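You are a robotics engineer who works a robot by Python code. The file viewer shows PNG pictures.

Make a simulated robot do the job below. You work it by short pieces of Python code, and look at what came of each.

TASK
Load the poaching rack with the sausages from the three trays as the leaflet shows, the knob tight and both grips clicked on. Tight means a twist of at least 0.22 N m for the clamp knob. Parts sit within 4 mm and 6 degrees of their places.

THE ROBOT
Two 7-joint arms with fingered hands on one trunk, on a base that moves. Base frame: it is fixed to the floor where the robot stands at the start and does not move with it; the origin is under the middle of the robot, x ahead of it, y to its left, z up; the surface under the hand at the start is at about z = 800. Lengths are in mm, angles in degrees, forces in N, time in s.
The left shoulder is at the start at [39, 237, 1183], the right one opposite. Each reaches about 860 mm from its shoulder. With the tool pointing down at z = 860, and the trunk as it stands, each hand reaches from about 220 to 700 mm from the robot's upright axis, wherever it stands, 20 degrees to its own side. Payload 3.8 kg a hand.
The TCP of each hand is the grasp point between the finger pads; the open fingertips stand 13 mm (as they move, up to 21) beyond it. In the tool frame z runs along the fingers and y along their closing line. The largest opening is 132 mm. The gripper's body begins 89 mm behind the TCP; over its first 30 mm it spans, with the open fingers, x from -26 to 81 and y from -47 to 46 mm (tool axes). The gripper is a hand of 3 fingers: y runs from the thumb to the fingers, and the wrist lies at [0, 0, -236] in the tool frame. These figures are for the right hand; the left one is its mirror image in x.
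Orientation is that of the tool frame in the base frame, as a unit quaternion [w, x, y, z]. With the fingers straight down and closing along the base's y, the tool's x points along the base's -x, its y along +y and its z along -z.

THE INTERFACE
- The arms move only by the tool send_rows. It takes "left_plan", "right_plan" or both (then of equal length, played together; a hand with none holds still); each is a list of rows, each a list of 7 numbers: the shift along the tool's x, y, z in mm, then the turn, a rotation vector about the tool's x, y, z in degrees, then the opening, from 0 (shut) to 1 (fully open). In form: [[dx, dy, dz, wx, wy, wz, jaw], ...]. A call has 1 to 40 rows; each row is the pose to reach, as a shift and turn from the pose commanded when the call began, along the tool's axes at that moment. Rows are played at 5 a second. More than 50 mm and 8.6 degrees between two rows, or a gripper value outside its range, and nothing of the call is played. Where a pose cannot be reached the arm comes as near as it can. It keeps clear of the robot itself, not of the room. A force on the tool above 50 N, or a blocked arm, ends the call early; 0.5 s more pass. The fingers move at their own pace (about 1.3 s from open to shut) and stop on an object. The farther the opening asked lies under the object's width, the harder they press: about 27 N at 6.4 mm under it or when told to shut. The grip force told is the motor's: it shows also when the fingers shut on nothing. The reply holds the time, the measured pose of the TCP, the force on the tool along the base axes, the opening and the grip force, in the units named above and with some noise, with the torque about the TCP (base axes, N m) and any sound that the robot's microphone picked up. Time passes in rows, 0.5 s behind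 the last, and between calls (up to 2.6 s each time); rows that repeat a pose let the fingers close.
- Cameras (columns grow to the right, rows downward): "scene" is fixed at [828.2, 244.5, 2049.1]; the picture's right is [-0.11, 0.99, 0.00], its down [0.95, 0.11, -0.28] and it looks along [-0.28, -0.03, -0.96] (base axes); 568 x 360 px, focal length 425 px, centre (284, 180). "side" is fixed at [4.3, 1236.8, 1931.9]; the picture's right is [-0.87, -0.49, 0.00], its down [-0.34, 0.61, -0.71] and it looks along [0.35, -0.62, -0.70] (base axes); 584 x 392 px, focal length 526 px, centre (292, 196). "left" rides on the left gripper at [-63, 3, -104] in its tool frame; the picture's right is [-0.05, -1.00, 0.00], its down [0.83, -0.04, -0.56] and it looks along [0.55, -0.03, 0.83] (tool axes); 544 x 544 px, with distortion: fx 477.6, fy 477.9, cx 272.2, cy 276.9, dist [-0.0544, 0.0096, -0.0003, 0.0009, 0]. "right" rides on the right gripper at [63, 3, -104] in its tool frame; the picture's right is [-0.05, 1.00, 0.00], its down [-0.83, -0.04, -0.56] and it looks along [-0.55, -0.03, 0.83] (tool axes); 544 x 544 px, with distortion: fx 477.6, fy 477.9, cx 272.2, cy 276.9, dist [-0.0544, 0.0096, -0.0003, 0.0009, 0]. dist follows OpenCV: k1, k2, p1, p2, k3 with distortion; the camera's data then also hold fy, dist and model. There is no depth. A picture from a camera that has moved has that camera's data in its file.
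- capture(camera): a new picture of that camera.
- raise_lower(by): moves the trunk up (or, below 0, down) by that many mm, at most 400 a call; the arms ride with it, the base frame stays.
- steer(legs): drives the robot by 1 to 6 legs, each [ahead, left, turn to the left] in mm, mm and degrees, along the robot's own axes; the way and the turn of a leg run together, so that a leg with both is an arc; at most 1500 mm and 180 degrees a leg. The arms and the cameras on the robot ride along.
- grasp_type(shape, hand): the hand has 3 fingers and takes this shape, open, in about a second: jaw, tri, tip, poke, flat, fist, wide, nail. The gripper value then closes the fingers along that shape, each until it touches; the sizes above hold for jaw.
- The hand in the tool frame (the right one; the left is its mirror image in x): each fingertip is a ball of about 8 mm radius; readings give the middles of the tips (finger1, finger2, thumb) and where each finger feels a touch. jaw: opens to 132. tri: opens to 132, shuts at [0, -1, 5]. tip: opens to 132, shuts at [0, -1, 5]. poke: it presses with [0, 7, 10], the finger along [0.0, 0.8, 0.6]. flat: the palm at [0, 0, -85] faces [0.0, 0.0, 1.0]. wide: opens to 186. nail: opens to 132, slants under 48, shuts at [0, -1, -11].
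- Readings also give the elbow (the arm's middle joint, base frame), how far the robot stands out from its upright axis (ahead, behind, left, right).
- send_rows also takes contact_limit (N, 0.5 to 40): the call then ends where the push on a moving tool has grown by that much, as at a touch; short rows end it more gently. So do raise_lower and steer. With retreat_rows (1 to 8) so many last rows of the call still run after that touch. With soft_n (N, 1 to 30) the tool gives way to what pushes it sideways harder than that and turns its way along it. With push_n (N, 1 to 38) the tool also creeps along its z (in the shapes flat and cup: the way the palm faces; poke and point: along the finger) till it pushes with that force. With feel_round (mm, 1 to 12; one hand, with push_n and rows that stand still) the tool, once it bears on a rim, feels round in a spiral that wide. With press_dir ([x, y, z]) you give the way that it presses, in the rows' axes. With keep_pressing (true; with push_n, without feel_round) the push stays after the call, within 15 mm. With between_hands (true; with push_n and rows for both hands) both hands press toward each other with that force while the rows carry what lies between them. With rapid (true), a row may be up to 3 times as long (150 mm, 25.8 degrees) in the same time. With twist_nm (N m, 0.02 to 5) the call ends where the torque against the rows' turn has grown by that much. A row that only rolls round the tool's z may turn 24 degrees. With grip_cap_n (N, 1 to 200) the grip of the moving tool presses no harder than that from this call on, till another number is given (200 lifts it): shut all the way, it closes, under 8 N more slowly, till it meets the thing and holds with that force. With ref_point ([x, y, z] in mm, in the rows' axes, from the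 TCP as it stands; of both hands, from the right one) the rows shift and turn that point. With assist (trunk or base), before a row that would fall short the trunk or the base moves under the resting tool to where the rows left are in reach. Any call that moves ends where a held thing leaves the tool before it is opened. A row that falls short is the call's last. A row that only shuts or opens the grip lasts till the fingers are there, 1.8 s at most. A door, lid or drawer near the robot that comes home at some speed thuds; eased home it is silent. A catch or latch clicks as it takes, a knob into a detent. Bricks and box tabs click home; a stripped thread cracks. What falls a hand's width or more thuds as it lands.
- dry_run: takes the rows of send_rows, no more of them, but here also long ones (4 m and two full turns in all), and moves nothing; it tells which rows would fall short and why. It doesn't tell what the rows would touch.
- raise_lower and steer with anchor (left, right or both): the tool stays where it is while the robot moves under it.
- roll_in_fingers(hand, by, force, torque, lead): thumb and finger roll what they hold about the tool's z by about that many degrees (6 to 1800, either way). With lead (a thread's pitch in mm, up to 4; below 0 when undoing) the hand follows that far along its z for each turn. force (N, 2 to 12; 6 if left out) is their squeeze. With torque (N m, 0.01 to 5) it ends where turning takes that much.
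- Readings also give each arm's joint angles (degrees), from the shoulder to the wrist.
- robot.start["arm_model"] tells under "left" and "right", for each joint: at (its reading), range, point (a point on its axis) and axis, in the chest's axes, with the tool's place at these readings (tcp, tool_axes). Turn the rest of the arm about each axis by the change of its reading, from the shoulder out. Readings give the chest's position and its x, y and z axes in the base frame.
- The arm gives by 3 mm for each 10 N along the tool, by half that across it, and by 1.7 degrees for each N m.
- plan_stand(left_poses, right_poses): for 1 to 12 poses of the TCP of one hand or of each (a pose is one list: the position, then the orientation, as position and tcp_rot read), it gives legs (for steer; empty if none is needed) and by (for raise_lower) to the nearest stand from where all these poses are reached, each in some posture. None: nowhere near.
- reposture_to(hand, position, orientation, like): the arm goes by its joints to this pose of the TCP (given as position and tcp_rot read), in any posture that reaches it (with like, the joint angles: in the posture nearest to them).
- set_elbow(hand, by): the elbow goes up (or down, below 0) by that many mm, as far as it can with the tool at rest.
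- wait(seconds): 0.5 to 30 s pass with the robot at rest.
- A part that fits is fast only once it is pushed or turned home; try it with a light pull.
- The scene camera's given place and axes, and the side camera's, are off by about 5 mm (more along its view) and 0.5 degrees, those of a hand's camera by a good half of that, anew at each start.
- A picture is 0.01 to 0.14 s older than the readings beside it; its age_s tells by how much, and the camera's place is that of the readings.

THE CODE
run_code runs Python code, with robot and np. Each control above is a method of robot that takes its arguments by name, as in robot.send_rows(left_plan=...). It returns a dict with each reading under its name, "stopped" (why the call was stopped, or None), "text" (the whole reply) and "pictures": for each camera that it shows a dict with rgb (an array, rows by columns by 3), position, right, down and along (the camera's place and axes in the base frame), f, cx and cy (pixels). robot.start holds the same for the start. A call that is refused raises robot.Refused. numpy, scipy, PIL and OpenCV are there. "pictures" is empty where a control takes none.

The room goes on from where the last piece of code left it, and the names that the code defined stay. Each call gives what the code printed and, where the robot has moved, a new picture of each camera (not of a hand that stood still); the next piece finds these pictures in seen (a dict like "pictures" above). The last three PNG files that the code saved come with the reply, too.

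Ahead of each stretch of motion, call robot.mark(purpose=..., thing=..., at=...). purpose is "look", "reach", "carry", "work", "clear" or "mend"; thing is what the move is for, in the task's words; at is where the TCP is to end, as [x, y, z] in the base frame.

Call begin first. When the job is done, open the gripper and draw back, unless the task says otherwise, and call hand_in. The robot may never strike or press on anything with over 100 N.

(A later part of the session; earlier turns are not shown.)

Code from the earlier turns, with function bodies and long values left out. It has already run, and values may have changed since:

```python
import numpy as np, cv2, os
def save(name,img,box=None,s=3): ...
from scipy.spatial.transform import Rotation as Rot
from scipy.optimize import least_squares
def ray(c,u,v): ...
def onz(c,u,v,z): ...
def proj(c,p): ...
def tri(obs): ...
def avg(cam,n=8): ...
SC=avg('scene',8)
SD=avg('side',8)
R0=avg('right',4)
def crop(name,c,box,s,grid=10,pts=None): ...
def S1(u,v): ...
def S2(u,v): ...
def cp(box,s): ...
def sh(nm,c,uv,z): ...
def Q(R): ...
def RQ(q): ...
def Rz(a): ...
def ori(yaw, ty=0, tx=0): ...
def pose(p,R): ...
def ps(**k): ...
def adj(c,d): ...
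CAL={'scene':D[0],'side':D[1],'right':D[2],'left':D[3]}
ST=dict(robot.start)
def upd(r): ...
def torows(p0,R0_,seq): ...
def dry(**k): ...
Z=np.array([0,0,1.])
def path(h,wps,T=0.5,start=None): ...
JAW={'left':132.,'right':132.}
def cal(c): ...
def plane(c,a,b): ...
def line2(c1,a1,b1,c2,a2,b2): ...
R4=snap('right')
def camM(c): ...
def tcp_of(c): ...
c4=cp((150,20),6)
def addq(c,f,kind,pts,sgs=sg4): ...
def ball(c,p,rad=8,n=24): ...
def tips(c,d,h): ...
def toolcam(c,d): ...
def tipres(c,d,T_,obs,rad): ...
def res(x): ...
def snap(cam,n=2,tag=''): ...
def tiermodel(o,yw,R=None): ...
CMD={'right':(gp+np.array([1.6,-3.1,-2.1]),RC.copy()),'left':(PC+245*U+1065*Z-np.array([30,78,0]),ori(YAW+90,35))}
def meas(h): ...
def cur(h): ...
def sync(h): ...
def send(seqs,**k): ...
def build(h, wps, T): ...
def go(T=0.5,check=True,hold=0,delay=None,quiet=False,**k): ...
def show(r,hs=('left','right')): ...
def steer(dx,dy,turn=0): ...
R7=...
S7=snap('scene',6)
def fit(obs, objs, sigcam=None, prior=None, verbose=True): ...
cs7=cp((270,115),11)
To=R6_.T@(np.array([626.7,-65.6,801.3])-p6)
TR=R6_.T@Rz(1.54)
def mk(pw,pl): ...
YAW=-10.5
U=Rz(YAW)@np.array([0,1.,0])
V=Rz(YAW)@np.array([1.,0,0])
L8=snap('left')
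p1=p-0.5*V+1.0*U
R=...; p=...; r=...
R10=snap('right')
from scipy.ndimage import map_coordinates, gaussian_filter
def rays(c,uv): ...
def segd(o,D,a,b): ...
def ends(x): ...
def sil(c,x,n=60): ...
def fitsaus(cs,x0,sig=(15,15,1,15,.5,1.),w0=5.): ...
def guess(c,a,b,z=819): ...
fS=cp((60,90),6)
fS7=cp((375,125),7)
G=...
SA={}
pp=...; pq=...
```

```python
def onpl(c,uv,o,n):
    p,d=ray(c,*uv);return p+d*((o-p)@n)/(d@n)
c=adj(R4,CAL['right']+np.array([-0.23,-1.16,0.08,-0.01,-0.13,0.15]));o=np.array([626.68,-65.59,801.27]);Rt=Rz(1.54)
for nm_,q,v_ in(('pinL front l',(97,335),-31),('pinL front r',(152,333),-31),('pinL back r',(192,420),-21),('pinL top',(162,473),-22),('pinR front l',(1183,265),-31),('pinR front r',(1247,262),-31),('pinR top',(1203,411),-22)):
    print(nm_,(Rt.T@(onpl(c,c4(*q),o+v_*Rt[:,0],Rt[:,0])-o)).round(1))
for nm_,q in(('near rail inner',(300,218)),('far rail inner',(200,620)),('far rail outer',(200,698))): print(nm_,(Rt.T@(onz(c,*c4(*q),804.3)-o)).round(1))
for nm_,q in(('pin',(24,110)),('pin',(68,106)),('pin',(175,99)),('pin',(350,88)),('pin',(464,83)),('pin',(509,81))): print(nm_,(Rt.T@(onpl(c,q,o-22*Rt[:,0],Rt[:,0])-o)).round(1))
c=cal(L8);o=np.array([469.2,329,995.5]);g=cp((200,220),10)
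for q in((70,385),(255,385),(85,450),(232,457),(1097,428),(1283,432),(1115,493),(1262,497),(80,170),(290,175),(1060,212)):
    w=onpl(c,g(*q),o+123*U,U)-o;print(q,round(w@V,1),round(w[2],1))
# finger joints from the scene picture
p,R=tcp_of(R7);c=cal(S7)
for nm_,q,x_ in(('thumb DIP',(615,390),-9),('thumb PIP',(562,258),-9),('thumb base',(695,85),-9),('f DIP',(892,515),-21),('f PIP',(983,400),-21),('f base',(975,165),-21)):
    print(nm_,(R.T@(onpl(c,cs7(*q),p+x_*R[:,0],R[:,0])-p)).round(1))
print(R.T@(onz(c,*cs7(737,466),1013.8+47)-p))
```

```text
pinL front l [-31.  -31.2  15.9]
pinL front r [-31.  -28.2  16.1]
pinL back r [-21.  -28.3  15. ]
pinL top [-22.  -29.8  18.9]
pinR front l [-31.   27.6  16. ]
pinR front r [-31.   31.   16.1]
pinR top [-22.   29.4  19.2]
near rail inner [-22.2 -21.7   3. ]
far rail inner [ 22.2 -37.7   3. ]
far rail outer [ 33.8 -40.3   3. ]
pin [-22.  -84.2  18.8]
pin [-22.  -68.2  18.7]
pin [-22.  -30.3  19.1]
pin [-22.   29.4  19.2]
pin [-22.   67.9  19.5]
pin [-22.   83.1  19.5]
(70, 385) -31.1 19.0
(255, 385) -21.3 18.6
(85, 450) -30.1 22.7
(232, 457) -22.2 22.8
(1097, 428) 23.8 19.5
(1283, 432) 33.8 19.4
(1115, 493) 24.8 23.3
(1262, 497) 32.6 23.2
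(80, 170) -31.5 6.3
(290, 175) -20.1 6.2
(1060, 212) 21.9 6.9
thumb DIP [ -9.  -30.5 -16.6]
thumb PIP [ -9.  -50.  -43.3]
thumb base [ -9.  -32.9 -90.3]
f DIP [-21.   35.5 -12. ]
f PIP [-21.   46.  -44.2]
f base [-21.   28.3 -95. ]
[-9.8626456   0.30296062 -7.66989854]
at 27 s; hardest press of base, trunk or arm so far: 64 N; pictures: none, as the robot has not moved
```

```python
PC=np.array([469.2,329,0]);ZP=808.3
def rot(ax,a): return Rot.from_rotvec(np.radians(a)*np.array(ax,float)/np.linalg.norm(ax)).as_matrix()
def slot(k,u): return PC+u*U+(ZP+47*k+19.5)*Z
def Rslot(u,roll,flip=0,th=0):
    # roll>0 leans the wrist toward +U
    return rot(V,-roll)@ori(YAW+flip,th)
print(Rslot(48,28)[:,2])
lp=(*cur('left'),.5);lp2=(cur('left')[0]+np.array([-60,130,0]),ori(90,35),.5)
p,R=cur('right');out=[(p-60*R[:,2],R,.4),(np.array([420,150,950]),ori(0,-15),.4)]
def t(nm,seq):
    d=dry(right=out+seq,left=[lp2]*(len(seq)+2));print(nm,d['text'].split('left fingertips')[0][:600])
t('W4',[(np.array([487,-234,900]),ori(18),.4),(np.array([487,-234,825]),ori(18),.4)])
t('W3',[(np.array([488,-301,900]),ori(5)@rot([1,0,0],20),.4),(np.array([488,-301,825]),ori(5)@rot([1,0,0],20),.4)])
t('W2',[(np.array([399,-260,900]),ori(-93),.4),(np.array([399,-260,825]),ori(-93),.4)])
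t('W1',[(np.array([343,-262,900]),ori(-91),.4),(np.array([343,-262,825]),ori(-91),.4)])
t('W2+',[(np.array([399,-260,900]),ori(87),.4),(np.array([399,-260,825]),ori(87),.4)])
for nm,u,ro,fl,th in(('RI',-48.8,-28,0,0),('LI',48.8,28,0,0),('LIt',48.8,28,0,-10),('LO',102.6,0,0,0),('LOr',102.6,-10,0,0),('LOt',102.6,0,0,-15)):
    R_=Rslot(u,ro,fl,th);t(nm,[(slot(0,u)+200*Z-40*V,R_,.3),(slot(0,u)+60*Z,R_,.3),(slot(0,u)-6*R_[:,2],R_,.3)])
R_=Rslot(48.8,28,-180,12)
t('LIflip',[(np.array([400,200,950]),ori(-90),.3),(slot(0,48.8)+100*Z-120*V,ori(-150),.3),(slot(0,48.8)+60*Z,R_,.3),(slot(0,48.8)-6*R_[:,2],R_,.3)])
print(ST['chest position'],ST['chest axes'])
```

```text
[-0.0855544  -0.46161022 -0.88294759]
W4 right hand would fall short: row 2, 3, 4 (row 2: the arm would meet the robot's body; short by 196.0 mm and 32.0 degrees; another posture of the arm reaches the last pose; with assist the robot looks for a place from which the rows are in reach)

W3 right hand would fall short: row 2, 3, 4 (row 2: the arm would meet the robot's body; short by 196.0 mm and 32.0 degrees; another posture of the arm reaches the last pose; with assist the robot looks for a place from which the rows are in reach)

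W2 right hand would fall short: row 2, 3, 4 (row 2: the arm would meet the robot's body; short by 196.0 mm and 32.0 degrees; another posture of the arm reaches the last pose; with assist the robot looks for a place from which the rows are in reach)

W1 right hand would fall short: row 2, 3, 4 (row 2: the arm would meet the robot's body; short by 196.0 mm and 32.0 degrees; another posture of the arm reaches the last pose; with assist the robot looks for a place from which the rows are in reach)

W2+ right hand would fall short: row 2, 3, 4 (row 2: the arm would meet the robot's body; short by 196.0 mm and 32.0 degrees; another posture of the arm reaches the last pose; with assist the robot looks for a place from which the rows are in reach)

RI right hand would fall short: row 2 (row 2: the arm would meet the robot's body; short by 196.0 mm and 32.0 degrees; another posture of the arm reaches the last pose; with assist the robot looks for a place from which the rows are in reach)

LI right hand would fall short: row 2 (row 2: the arm would meet the robot's body; short by 196.0 mm and 32.0 degrees; another posture of the arm reaches the last pose; with assist the robot looks for a place from which the rows are in reach)

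LIt right hand would fall short: row 2 (row 2: the arm would meet the robot's body; short by 196.0 mm and 32.0 degrees; another posture of the arm reaches the last pose; with assist the robot looks for a place from which the rows are in reach)

LO right hand would fall short: row 2 (row 2: the arm would meet the robot's body; short by 196.0 mm and 32.0 degrees; another posture of the arm reaches the last pose; with assist the robot looks for a place from which the rows are in reach)

LOr right hand would fall short: row 2 (row 2: the arm would meet the robot's body; short by 196.0 mm and 32.0 degrees; another posture of the arm reaches the last pose; with assist the robot looks for a place from which the rows are in reach)

LOt right hand would fall short: row 2 (row 2: the arm would meet the robot's body; short by 196.0 mm and 32.0 degrees; another posture of the arm reaches the last pose; with assist the robot looks for a place from which the rows are in reach)

LIflip right hand would fall short: row 2, 3 (row 2: the arm would meet the robot's body; short by 196.0 mm and 32.0 degrees; another posture of the arm reaches the last pose; with assist the robot looks for a place from which the rows are in reach)

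[25.5, 312.1, 1170.5] [[0.9813, 0.0, -0.1924], [0.0, 1.0, 0.0], [0.1924, 0.0, 0.9813]]
at 27 s; hardest press of base, trunk or arm so far: 64 N; pictures: scene, side
```

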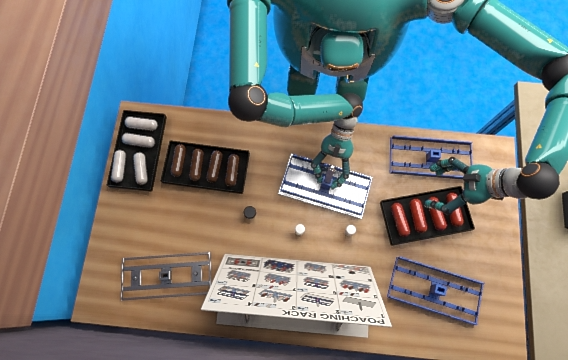

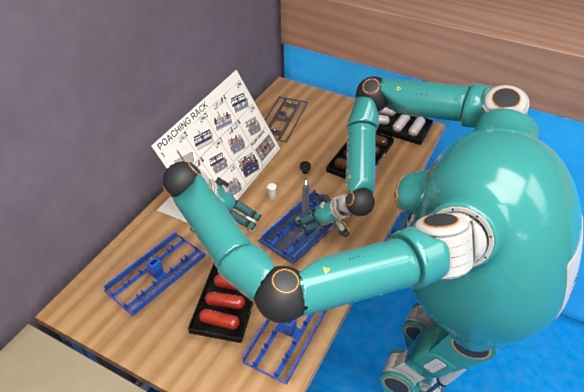

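```python
p,R=cur('right');out=[(p-22*V+24*Z,ori(YAW,-38),.4),(p-50*V+55*Z,ori(YAW,-20),.4),(p-50*V-100*U+100*Z,ori(YAW,-5),.4),(np.array([440,100,950]),ori(0,0),.4)]
t('W4',[(np.array([487,-234,900]),ori(18),.4),(np.array([487,-234,825]),ori(18),.4)])
t('W3',[(np.array([488,-301,900]),ori(5)@rot([1,0,0],20),.4),(np.array([488,-301,825]),ori(5)@rot([1,0,0],20),.4)])
t('W2',[(np.array([399,-260,900]),ori(-93),.4),(np.array([399,-260,825]),ori(-93),.4)])
t('W1',[(np.array([343,-262,900]),ori(-91),.4),(np.array([343,-262,825]),ori(-91),.4)])
t('W2+',[(np.array([399,-260,900]),ori(87),.4),(np.array([399,-260,825]),ori(87),.4)])
for nm,u,ro,fl,th in(('RI',-48.8,-28,0,0),('LI',48.8,28,0,0),('LIt',48.8,28,0,-10),('LO',102.6,0,0,0),('LOr',102.6,-10,0,0),('LOt',102.6,0,0,-15)):
    R_=Rslot(u,ro,fl,th);t(nm,[(slot(0,u)+200*Z-40*V,R_,.3),(slot(0,u)+60*Z,R_,.3),(slot(0,u)-6*R_[:,2],R_,.3)])
R_=Rslot(48.8,28,-180,12)
t('LIflip',[(np.array([400,200,950]),ori(-90),.3),(slot(0,48.8)+100*Z-120*V,ori(-150),.3),(slot(0,48.8)+60*Z,R_,.3),(slot(0,48.8)-6*R_[:,2],R_,.3)])
print((ori(5)@rot([1,0,0],20))[:,2])
```

```text
W4 REFUSED give rows for one hand, or as many for the one as for the other
W3 REFUSED give rows for one hand, or as many for the one as for the other
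W2 REFUSED give rows for one hand, or as many for the one as for the other
W1 REFUSED give rows for one hand, or as many for the one as for the other
W2+ REFUSED give rows for one hand, or as many for the one as for the other
RI REFUSED give rows for one hand, or as many for the one as for the other
LI REFUSED give rows for one hand, or as many for the one as for the other
LIt REFUSED give rows for one hand, or as many for the one as for the other
LO REFUSED give rows for one hand, or as many for the one as for the other
LOr REFUSED give rows for one hand, or as many for the one as for the other
LOt REFUSED give rows for one hand, or as many for the one as for the other
LIflip REFUSED give rows for one hand, or as many for the one as for the other
[ 0.02980902 -0.34071865 -0.93969262]
at 27 s; hardest press of base, trunk or arm so far: 64 N; pictures: none, as the robot has not moved
```

```python
def t(nm,seq):
    d=dry(right=out+seq,left=[lp2]*(len(seq)+len(out)));print(nm,d['text'].split('left fingertips')[0][:600].strip())
t('W4',[(np.array([487,-234,900]),ori(18),.4),(np.array([487,-234,825]),ori(18),.4)])
t('W3',[(np.array([488,-301,900]),ori(5)@rot([1,0,0],20),.4),(np.array([488,-301,825]),ori(5)@rot([1,0,0],20),.4)])
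t('W2',[(np.array([399,-260,900]),ori(-93),.4),(np.array([399,-260,825]),ori(-93),.4)])
t('W1',[(np.array([343,-262,900]),ori(-91),.4),(np.array([343,-262,825]),ori(-91),.4)])
t('W2+',[(np.array([399,-260,900]),ori(87),.4),(np.array([399,-260,825]),ori(87),.4)])
for nm,u,ro,fl,th in(('RI',-48.8,-28,0,0),('LI',48.8,28,0,0),('LIt',48.8,28,0,-10),('LO',102.6,0,0,0),('LOr',102.6,-10,0,0),('LOt',102.6,0,0,-15)):
    R_=Rslot(u,ro,fl,th);t(nm,[(slot(0,u)+200*Z-40*V,R_,.3),(slot(0,u)+60*Z,R_,.3),(slot(0,u)-6*R_[:,2],R_,.3)])
R_=Rslot(48.8,28,-180,12)
t('LIflip',[(np.array([400,200,950]),ori(-90),.3),(slot(0,48.8)+100*Z-120*V,ori(-150),.3),(slot(0,48.8)+60*Z,R_,.3),(slot(0,48.8)-6*R_[:,2],R_,.3)])
```

```text
W4 every row is in reach
W3 every row is in reach
W2 every row is in reach
W1 every row is in reach
W2+ right hand would fall short: row 5, 6 (row 5: joint 7 at its end (1 is at the shoulder); short by 9.0 mm and 2.0 degrees; another posture of the arm reaches the last pose; with assist the robot looks for a place from which the rows are in reach)
RI every row is in reach
LI every row is in reach
LIt every row is in reach
LO every row is in reach
LOr every row is in reach
LOt every row is in reach
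LIflip every row is in reach
at 27 s; hardest press of base, trunk or arm so far: 64 N; pictures: scene, side
```

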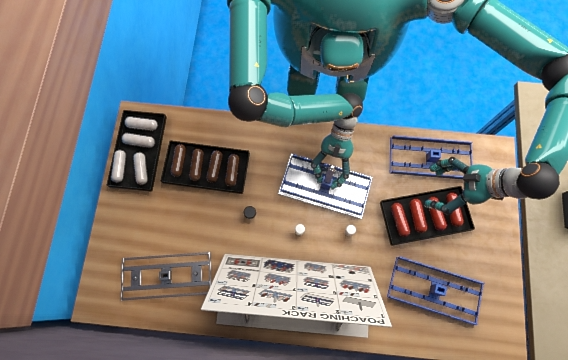

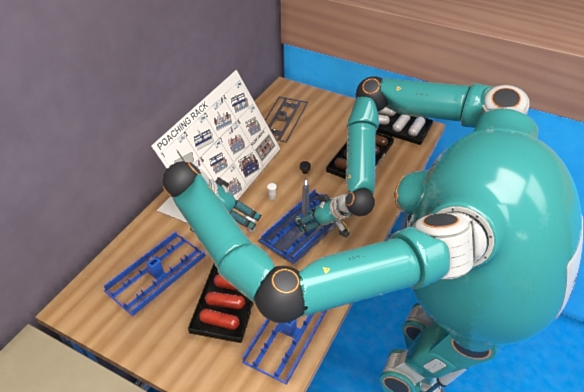

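```python
fD10=cp((230,260),10);g2=cp((0,250),6)
FA=fit([(SC,'A',(0,0,47),fS7(427,199),.2),(SC,'A',(-58.1,-122.8,20.6),fS7(120,76),.5),(SC,'A',(-58.1,122.8,20.6),fS7(680,120),.5),(SC,'A',(58.1,126,0),fS7(688,381),.5),(SC,'A',(58.1,-126,0),fS7(100,338),.5),
(SD,'A',(0,0,47),fD10(595,598),.2),(SD,'A',(58.1,126,0),fD10(122,1020),.5),(SD,'A',(-58.1,126,0),fD10(568,1245),.5),(SD,'A',(58.1,-122.8,20.6),fD10(612,203),.5),(SD,'A',(-58.1,-122.8,20.6),fD10(1022,372),.5),
(SC,'B',(0,0,47),fS7(463,1153),.2),(SC,'B',(-58.1,122.8,20.6),fS7(765,1103),.5),(SC,'B',(-58.1,-126,0),fS7(150,925),.7),(SC,'B',(58.1,122.8,20.6),fS7(716,1400),.5),(SC,'B',(58.1,-126,0),fS7(86,1205),.5),
(SD,'B',(0,0,47),g2(922,72),.2),(SD,'B',(58.1,126,0),g2(625,246),.5),(SD,'B',(-58.1,126,0),g2(795,395),.5)],
{'A':(np.array([343,643,801,0,0,2]),np.array([9,9,1,.01,.01,5])),'B':(np.array([737,664,801,0,0,-12]),np.array([9,9,1,.01,.01,5]))})
hubA=np.r_[FA['A'][:2],0];RA=ori(90+FA['A'][5],35)
preA=hubA+833*Z-RA[:,2]*85
W4=np.array([488,-234,820.]);RW=ori(17.8)
p,R=cur('right')
robot.mark(purpose='reach',thing='white sausage',at=[488,-235,880])
r=go(right=[('grip',48,2),(p-22*V+24*Z,ori(YAW,-38),48,110),(p-52*V+57*Z,ori(YAW,-20),48,150),(p-52*V-100*U+100*Z,ori(YAW,-5),48),(np.array([475,-170,930]),ori(14),43),(W4+np.array([0,-1,60]),RW,42,160)],
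 left=[(preA+np.array([20,0,50]),RA,60),(preA,RA,60,120)],delay={'left':3})
R11=snap('right');L11=snap('left');S11=snap('scene',4)
x,e,n=fitsaus([R11],[488,-234,819.5,17.8,16.5,34.7],(15,15,2,15,.2,.3));print(x.round(1),e,n)
crop('a.png',R11,(0,0,544,400),2.4,20,sil(cal(R11),x)[0])
```

```text
A [343.   642.71 800.51   0.    -0.     1.96]
B [737.99 663.26 801.15   0.    -0.   -10.64]
E [[ 0.1  -0.05 -0.1   0.01  0.03  0.04]
 [ 0.03 -0.46 -0.35  0.03 -0.01 -0.06]] 
res [-0.3  0.2  1.4 -0.5  1.1 -0.7 -1.7  0.8  0.8 -0.  -0.2 -0.4  0.4  1.8  0.   0.3  0.2 -0.7  0.2 -0.5 -0.7  0.   1.3  1.  -0.  -0.1  0.7 -0.3 -0.5 -0.7 -0.3
 -0.4  0.3  1.1  0.2  0.8]
rows 23
t 32.8 stopped: None
left [343.1, 693.2, 901.1] F [-0.5, 0.5, 0.4] M [0.01, 0.01, 0.05] w 60.7 g 0.2 q [43.0, 110.0, -64.0, 111.0, -37.0, 52.0, -11.0] elb [96.0, 863.0, 1258.0]
right [490.6, -235.6, 878.8] F [-0.5, -0.2, -0.2] M [0.03, 0.01, 0.01] w 43.4 g 0.2 q [72.0, 87.0, -80.0, 74.0, 103.0, -71.0, -106.0] elb [206.0, -218.0, 1205.0]
  err left [ 1.8  1.8 -1.5]
  err right [ 2.6 -0.6 -1.2]
[ 486.4 -233.5  819.5   17.9   16.5   35.5] 0.27850414274975144 51
at 33 s; hardest press of base, trunk or arm so far: 64 N; pictures: scene, right, left, side, a.png
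```

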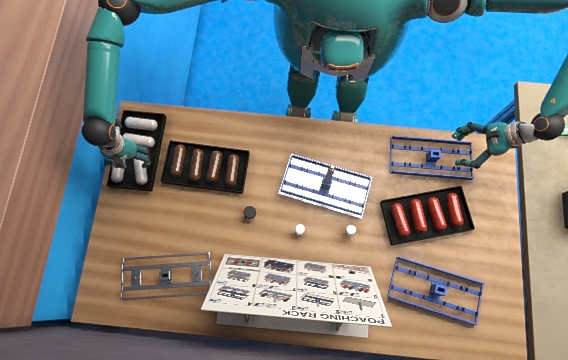

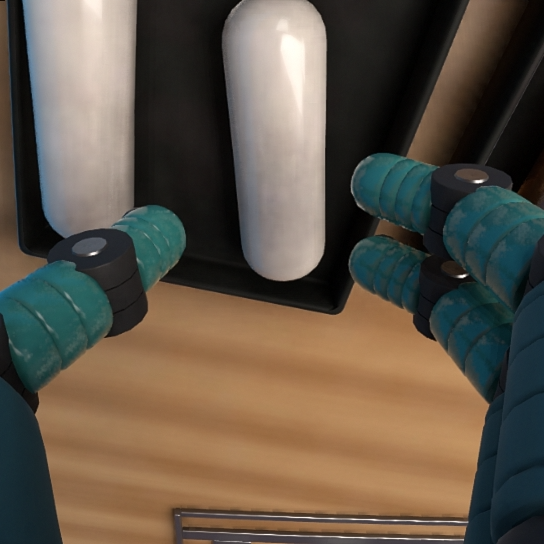

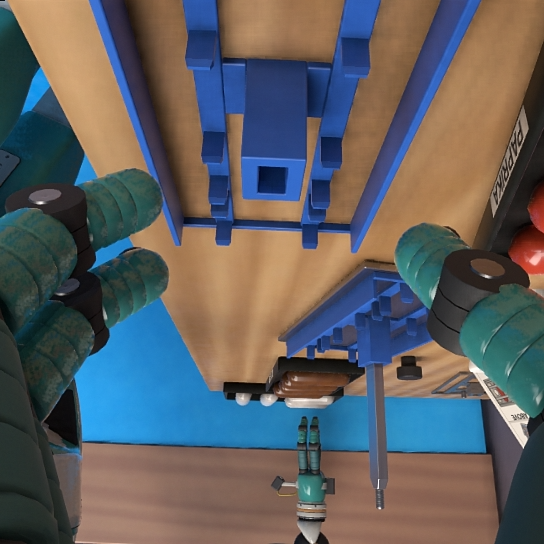

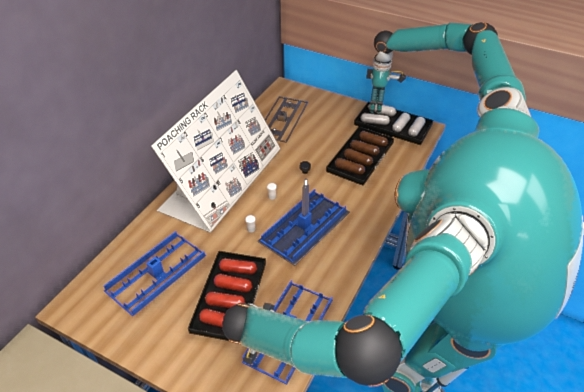

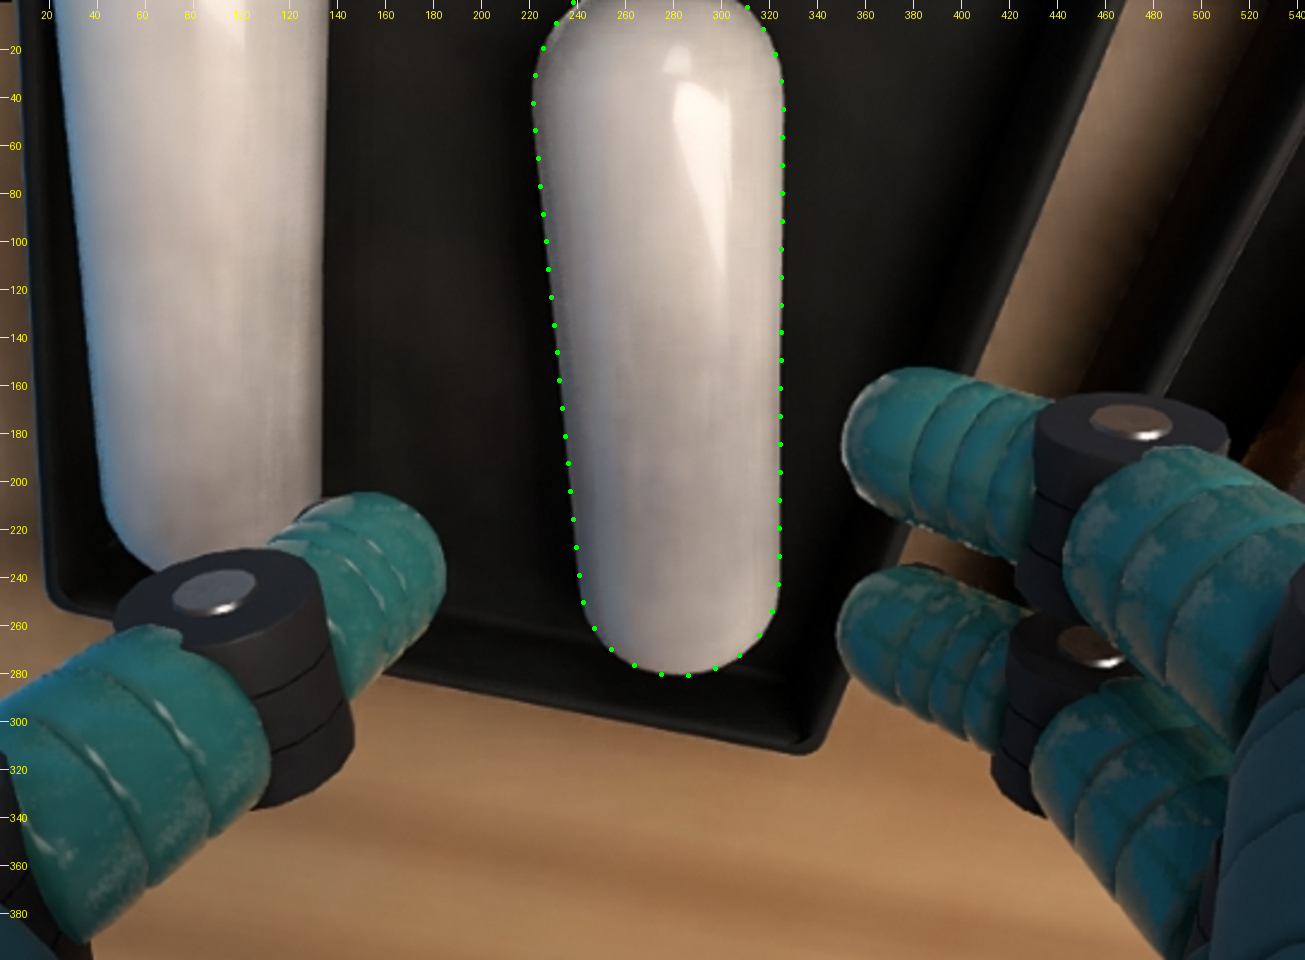

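```python
def trim(h,k=.5):
    p,R=meas(h);P_,R_=CMD[h];CMD[h]=(P_+k*(p-P_),Rot.from_rotvec(k*Rot.from_matrix(R@R_.T).as_rotvec()).as_matrix()@R_)
p10,R10_=tcp_of(R10);print('tier by grip',p10+R10_@To,Rot.from_matrix(R10_@TR).as_euler('xyz',degrees=True))
PC=np.array([469.3,328.3,0])
trim('right')
c=x[:3].copy();c[2]=819.5;RW=ori(x[3])
gp=c+6*Z-0.8*RW[:,1]
RS=Rslot(-48.8,-28);sp=slot(0,-48.8)-6*RS[:,2]
robot.mark(purpose='reach',thing='white sausage',at=gp.tolist())
r=go(right=[(gp+25*Z,RW,41,90),(gp,RW,41,60),('grip',0,2)],T=0.3,grip_cap_n=12)
RG=snap('right')
def inhand(c,x0=(0,0,6,0,0)):
    # capsule in the tool frame: centre, turn about z, turn about y
    tc=toolcam(c,CAL[c['name']]);im=c['rgb'].astype(float);return tc
crop('a.png',RG,(0,0,544,544),2,20)
```

```text
tier by grip [469.4055476  328.27383256 808.44993876] [  0.00249207   0.26166052 -10.07152728]
rows 8
t 35.5 stopped: None
right [487.7, -234.5, 825.3] F [-0.6, -0.6, -0.5] M [-0.02, -0.01, 0.0] w 30.0 g 11.6 q [70.0, 84.0, -83.0, 73.0, 103.0, -64.0, -106.0] elb [215.0, -215.0, 1185.0]
   left_mean force : [0.11, 0.27, -0.4]
   right_mean force : [0.1, 0.03, -0.54]
   right_touch : [[11.6, 17.6, 5.1], [-11.7, 16.9, 5.0], [-0.2, -15.7, 3.8]]
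  err right [ 1.  -0.2 -0.2]
at 36 s; hardest press of base, trunk or arm so far: 64 N; pictures: scene, right, side, a.png
```

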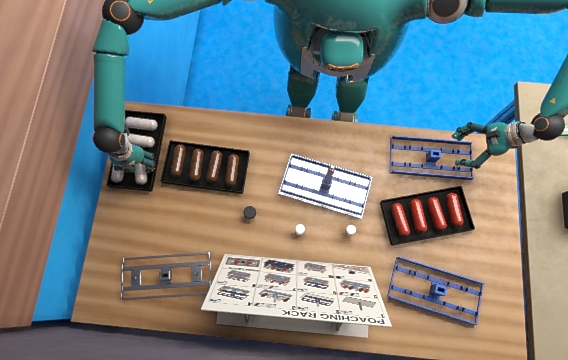

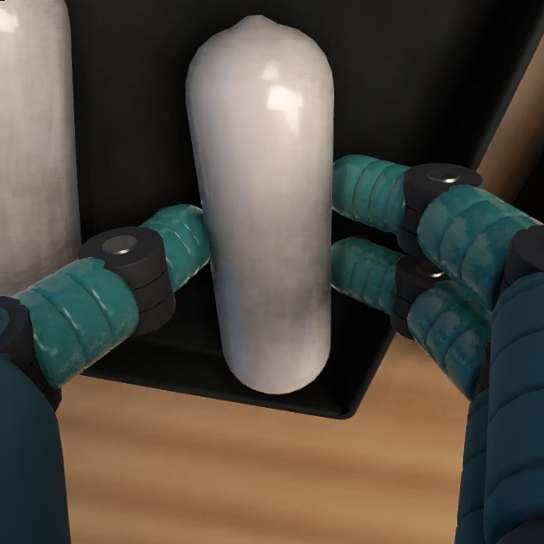

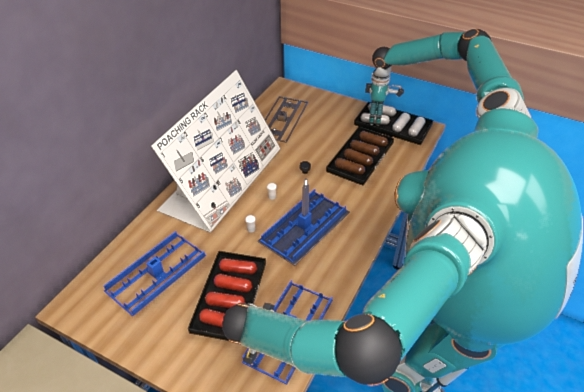

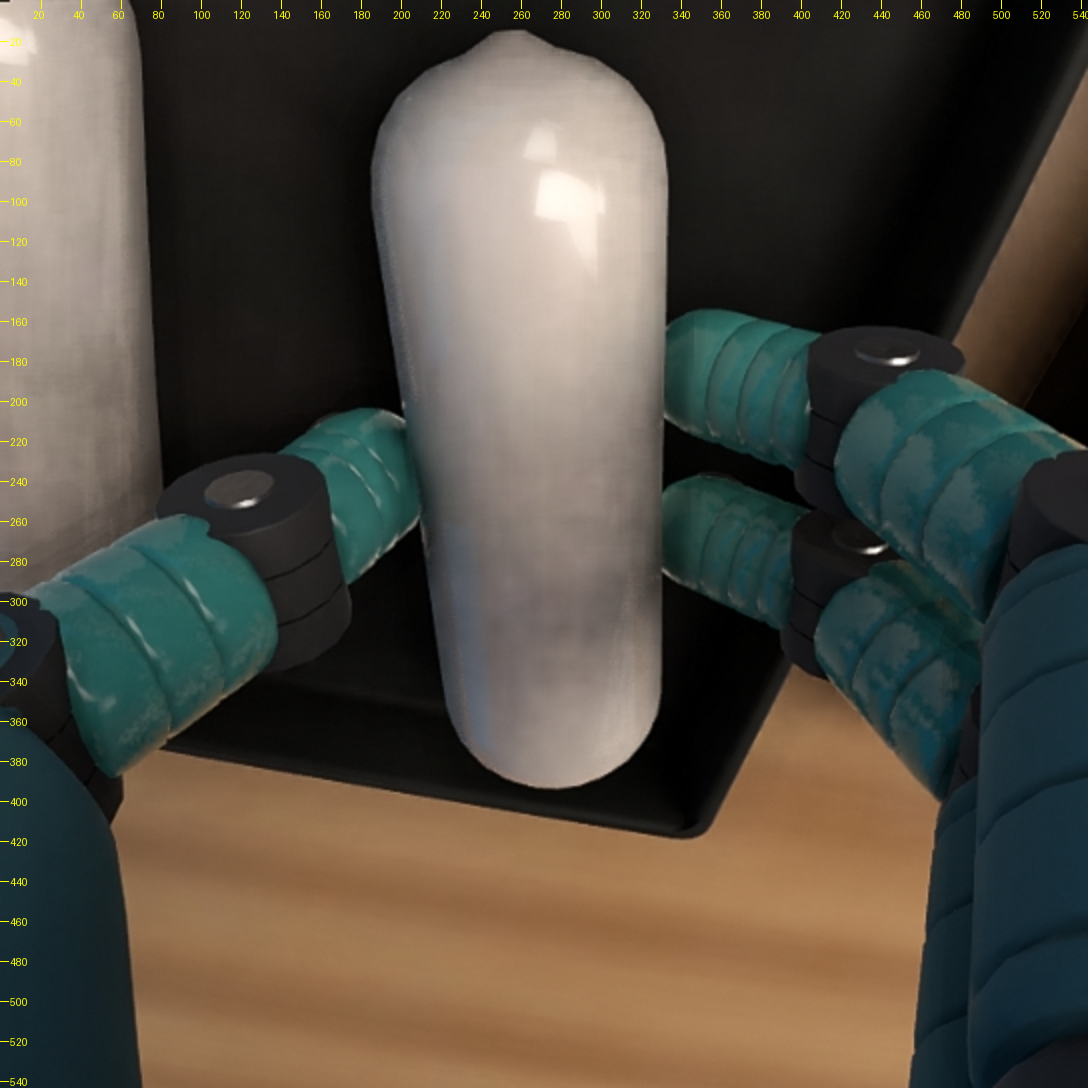

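```python
def held(cimg,c0,yaw):
    x,e,n=fitsaus([cimg],[*c0,yaw,16.5,35.3],(6,6,2,6,.15,.2),w0=3)
    p,R=tcp_of(cimg);d=np.array([np.cos(np.radians(x[3])),np.sin(np.radians(x[3])),0]);dl=R.T@d;dl*=np.sign(dl[0])
    print('held',x.round(1),round(e,2),n,'tool',(R.T@(x[:3]-p)).round(1),dl.round(3));return R.T@(x[:3]-p),dl,x
off,dl,xx=held(RG,c,x[3])
def placepose(k,u,RS,off): return slot(k,u)-RS@off
sp=placepose(0,-48.8,RS,off)
robot.mark(purpose='carry',thing='white sausage',at=sp.tolist())
p,R=cur('right')
r=go(right=[(p+55*Z,R,0,130),(np.array([470,-60,915]),rot(V,10)@ori(5),0),(sp-45*U+75*Z,RS,0),(sp+32*Z,RS,0,110)])
R12=snap('right');L12=snap('left');S12=snap('scene',4)
def rackpts(k):
    o=PC+(ZP+47*k)*Z;return np.array([o+u*U+v*V+19*Z for u in(-121.7,-83.5,-68,-29.7,29.7,68,83.5,121.7) for v in(-31.5,-23.5,23.5,31.5)]+[o+u*U+v*V+47*Z for u in(-14.65,14.65) for v in(-12,12)]+[o+u*U+v*V+20.6*Z for u in(-122.8,-100,-75,-50,-25,0,25,50,75,100,122.8) for v in(-56.8,56.8)])
crop('a.png',R12,(0,0,544,544),2,20,proj(cal(R12),rackpts(0)))
crop('b.png',L12,(230,230,480,520),4,20,proj(cal(L12),rackpts(0)))
```

```text
held [ 487.4 -233.8  820.5   18.1   16.5   35.3] 0.17 50 tool [-1.2  0.2  4. ] [ 1.    -0.002  0.   ]
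rows 19
t 39.6 stopped: None
right [458.8, 279.6, 861.9] F [0.5, 0.9, -1.0] M [-0.01, 0.02, 0.02] w 29.9 g 11.9 q [82.0, 54.0, -82.0, 111.0, 83.0, -49.0, -6.0] elb [339.0, -102.0, 1144.0]
   right_touch : [[11.3, 15.9, 5.1], [-12.2, 16.6, 5.2], [0.0, -16.5, 4.2]]
  err right [-0.   1.  -1.3]
at 40 s; hardest press of base, trunk or arm so far: 64 N; pictures: scene, right, side, a.png, b.png
```

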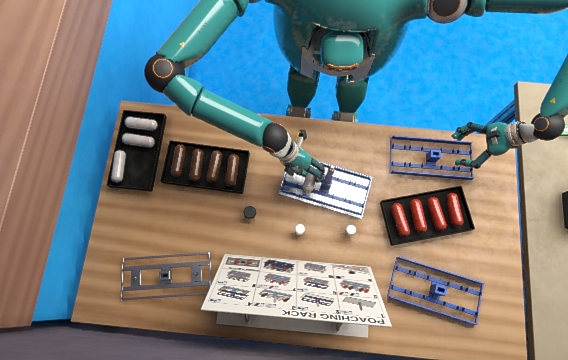

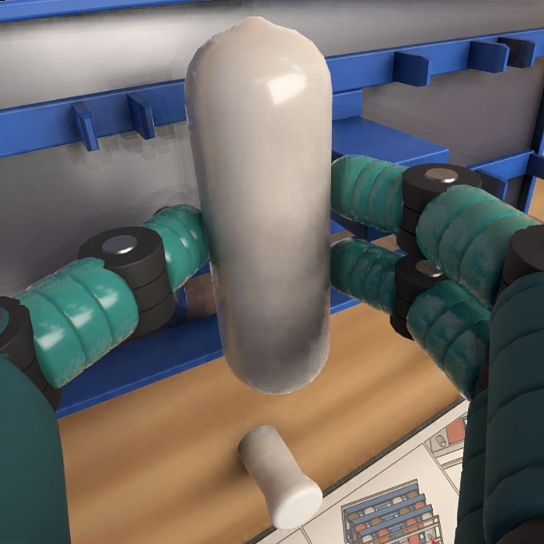

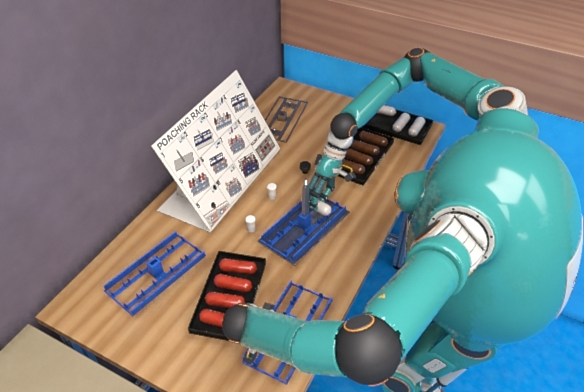

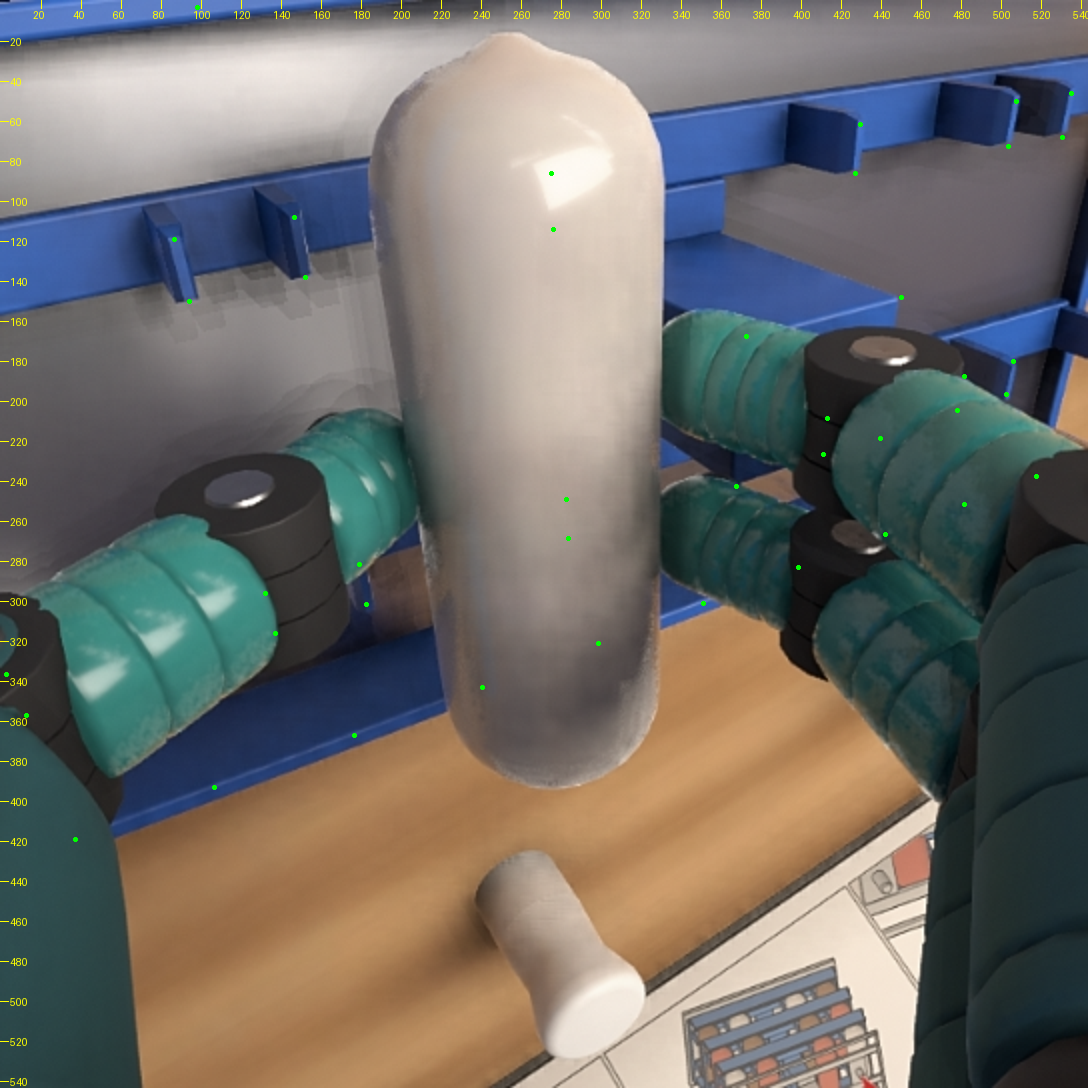

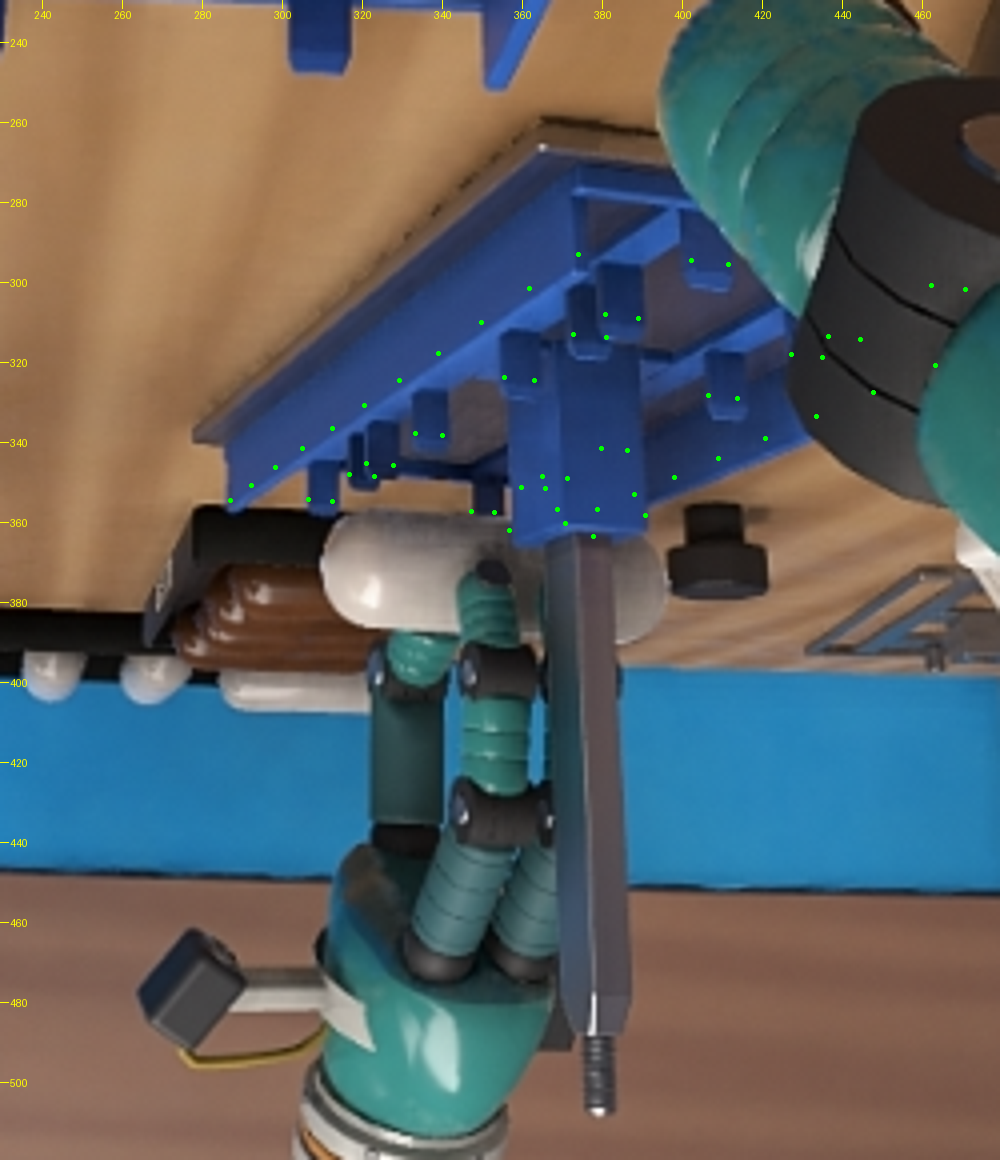

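```python
trim('right',.4)
r=go(right=[(sp+3.5*Z,RS,0,25),('grip',38,2)],T=0.2,contact_limit=5)
R13=snap('right')
crop('a.png',R13,(0,0,544,544),2,20,np.r_[proj(cal(R13),rackpts(0)),sil(cal(R13),np.r_[slot(0,-48.8),YAW,16.5,35.3])[0]])
```

```text
rows 9
t 41.9 stopped: stopped in row 8 (right hand): the force on the tool changed by as much as was asked; the commanded pose now lies on the row's line, as far along as the tool got
right [459.1, 277.7, 833.7] F [-0.2, -1.1, 0.5] M [0.04, -0.03, -0.04] w 34.4 g 0.1 q [80.0, 53.0, -84.0, 109.0, 80.0, -46.0, -6.0] elb [337.0, -99.0, 1134.0]
   right_touch : [[10.4, 43.2, -2.0], [-12.1, 43.0, -2.8], [-2.7, -27.8, 14.4]]
   stopped in row 8 (right hand) : the force on the tool changed by as much as was asked; the commanded pose now lies on the row's line, as far along as the tool got
  err right [0. 0. 0.]
at 42 s; hardest press of base, trunk or arm so far: 64 N; pictures: scene, right, side, a.png
```

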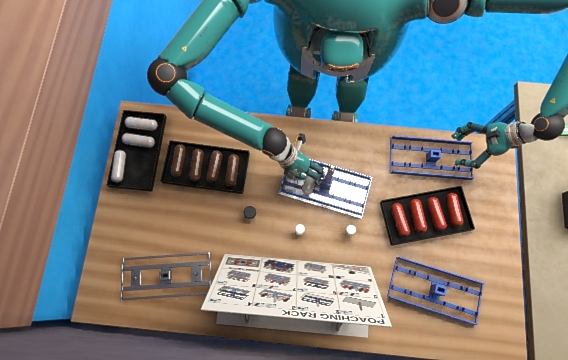

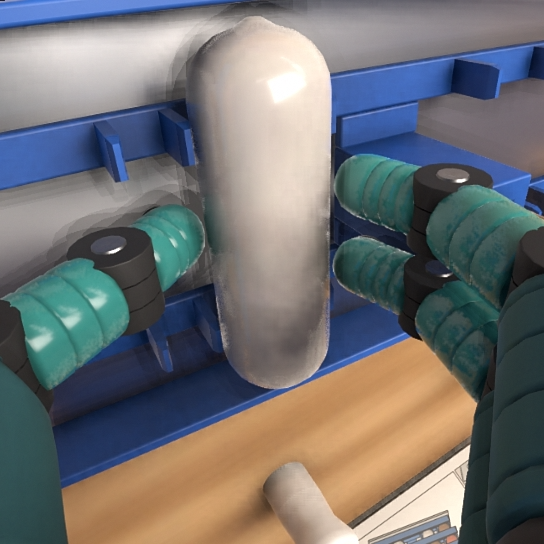

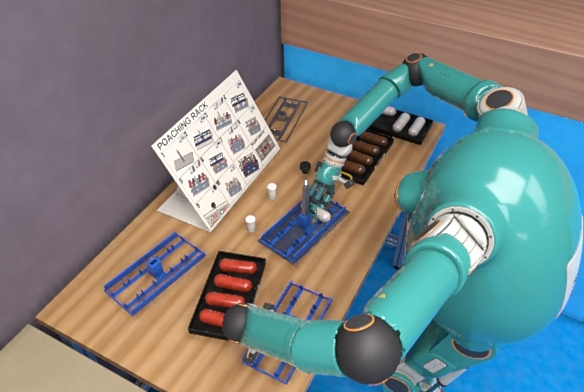

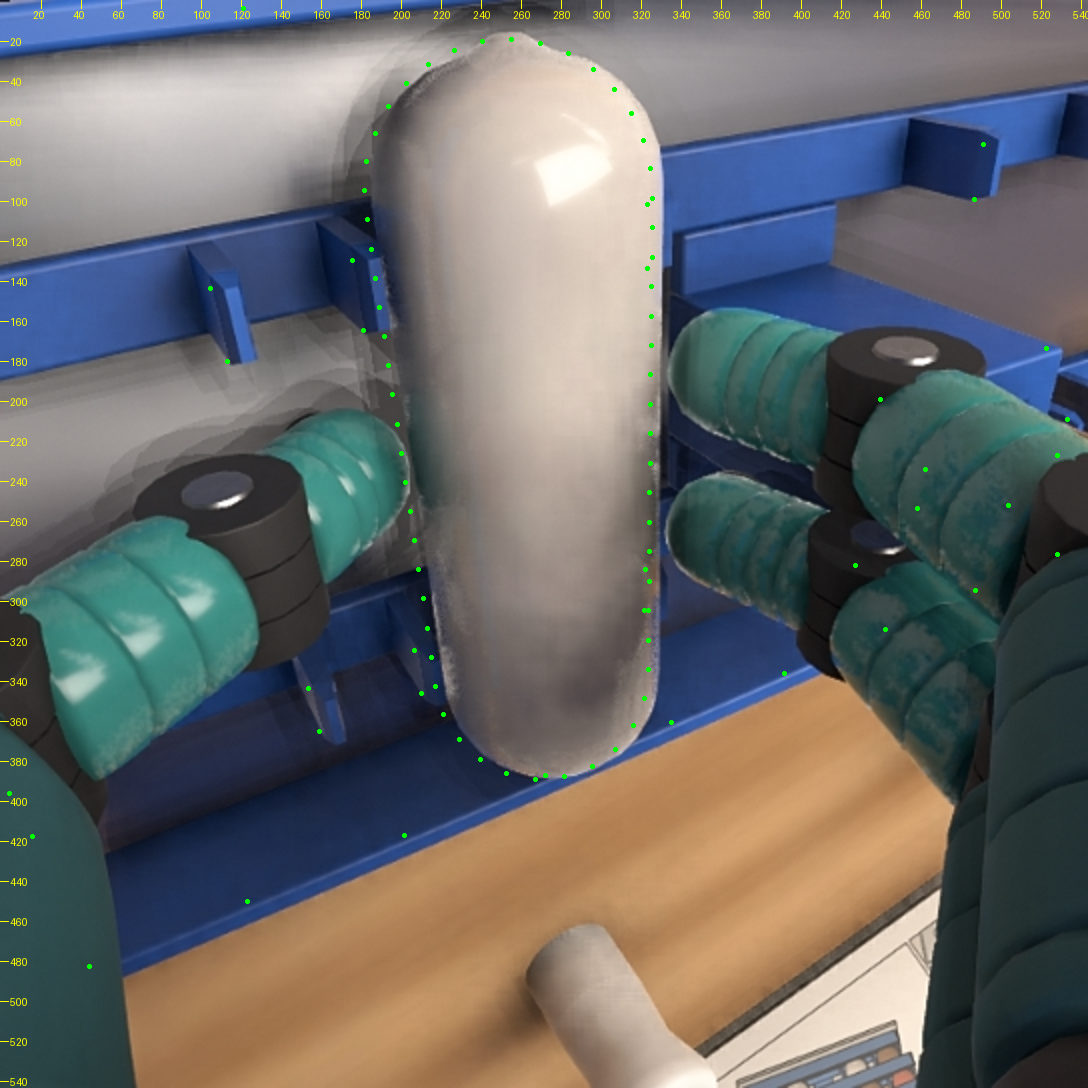

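```python
p,R=cur('right');JAW['right']=37.8
W2=np.array([398.5,-259.5,820]);RW=ori(-93)
robot.mark(purpose='reach',thing='white sausage',at=(W2+60*Z).tolist())
r=go(right=[(p-32*R[:,2],R,38,70),(p-60*R[:,2]-25*U+15*Z,R,40,160),(np.array([430,40,950]),ori(-45),42),(W2+np.array([0,25,95]),RW,42),(W2+58*Z,RW,41,140)],T=0.4)
R14=snap('right');L14=snap('left');S14=snap('scene',4)
x,e,n=fitsaus([R14],[*W2,87,16.5,35.3],(15,15,2,15,.2,.3));print(x.round(1),e,n)
crop('a.png',R14,(0,0,544,400),2,20,sil(cal(R14),x)[0])
crop('b.png',S14,(265,135,385,230),9,20,np.r_[proj(cal(S14),rackpts(0)),sil(cal(S14),np.r_[slot(0,-48.8),YAW,16.5,35.3],30)[0]])
```

```text
rows 20
t 46.4 stopped: None
right [399.0, -258.9, 877.5] F [0.1, -0.2, -0.6] M [-0.02, -0.02, 0.02] w 42.9 g 0.1 q [73.0, 103.0, -88.0, 92.0, 106.0, -62.0, 4.0] elb [134.0, -238.0, 1247.0]
  err right [ 0.5  0.6 -0.5]
[ 398.1 -258.5  820.    87.1   16.5   35.3] 0.1863364445544402 49
at 46 s; hardest press of base, trunk or arm so far: 64 N; pictures: scene, right, side, a.png, b.png
```

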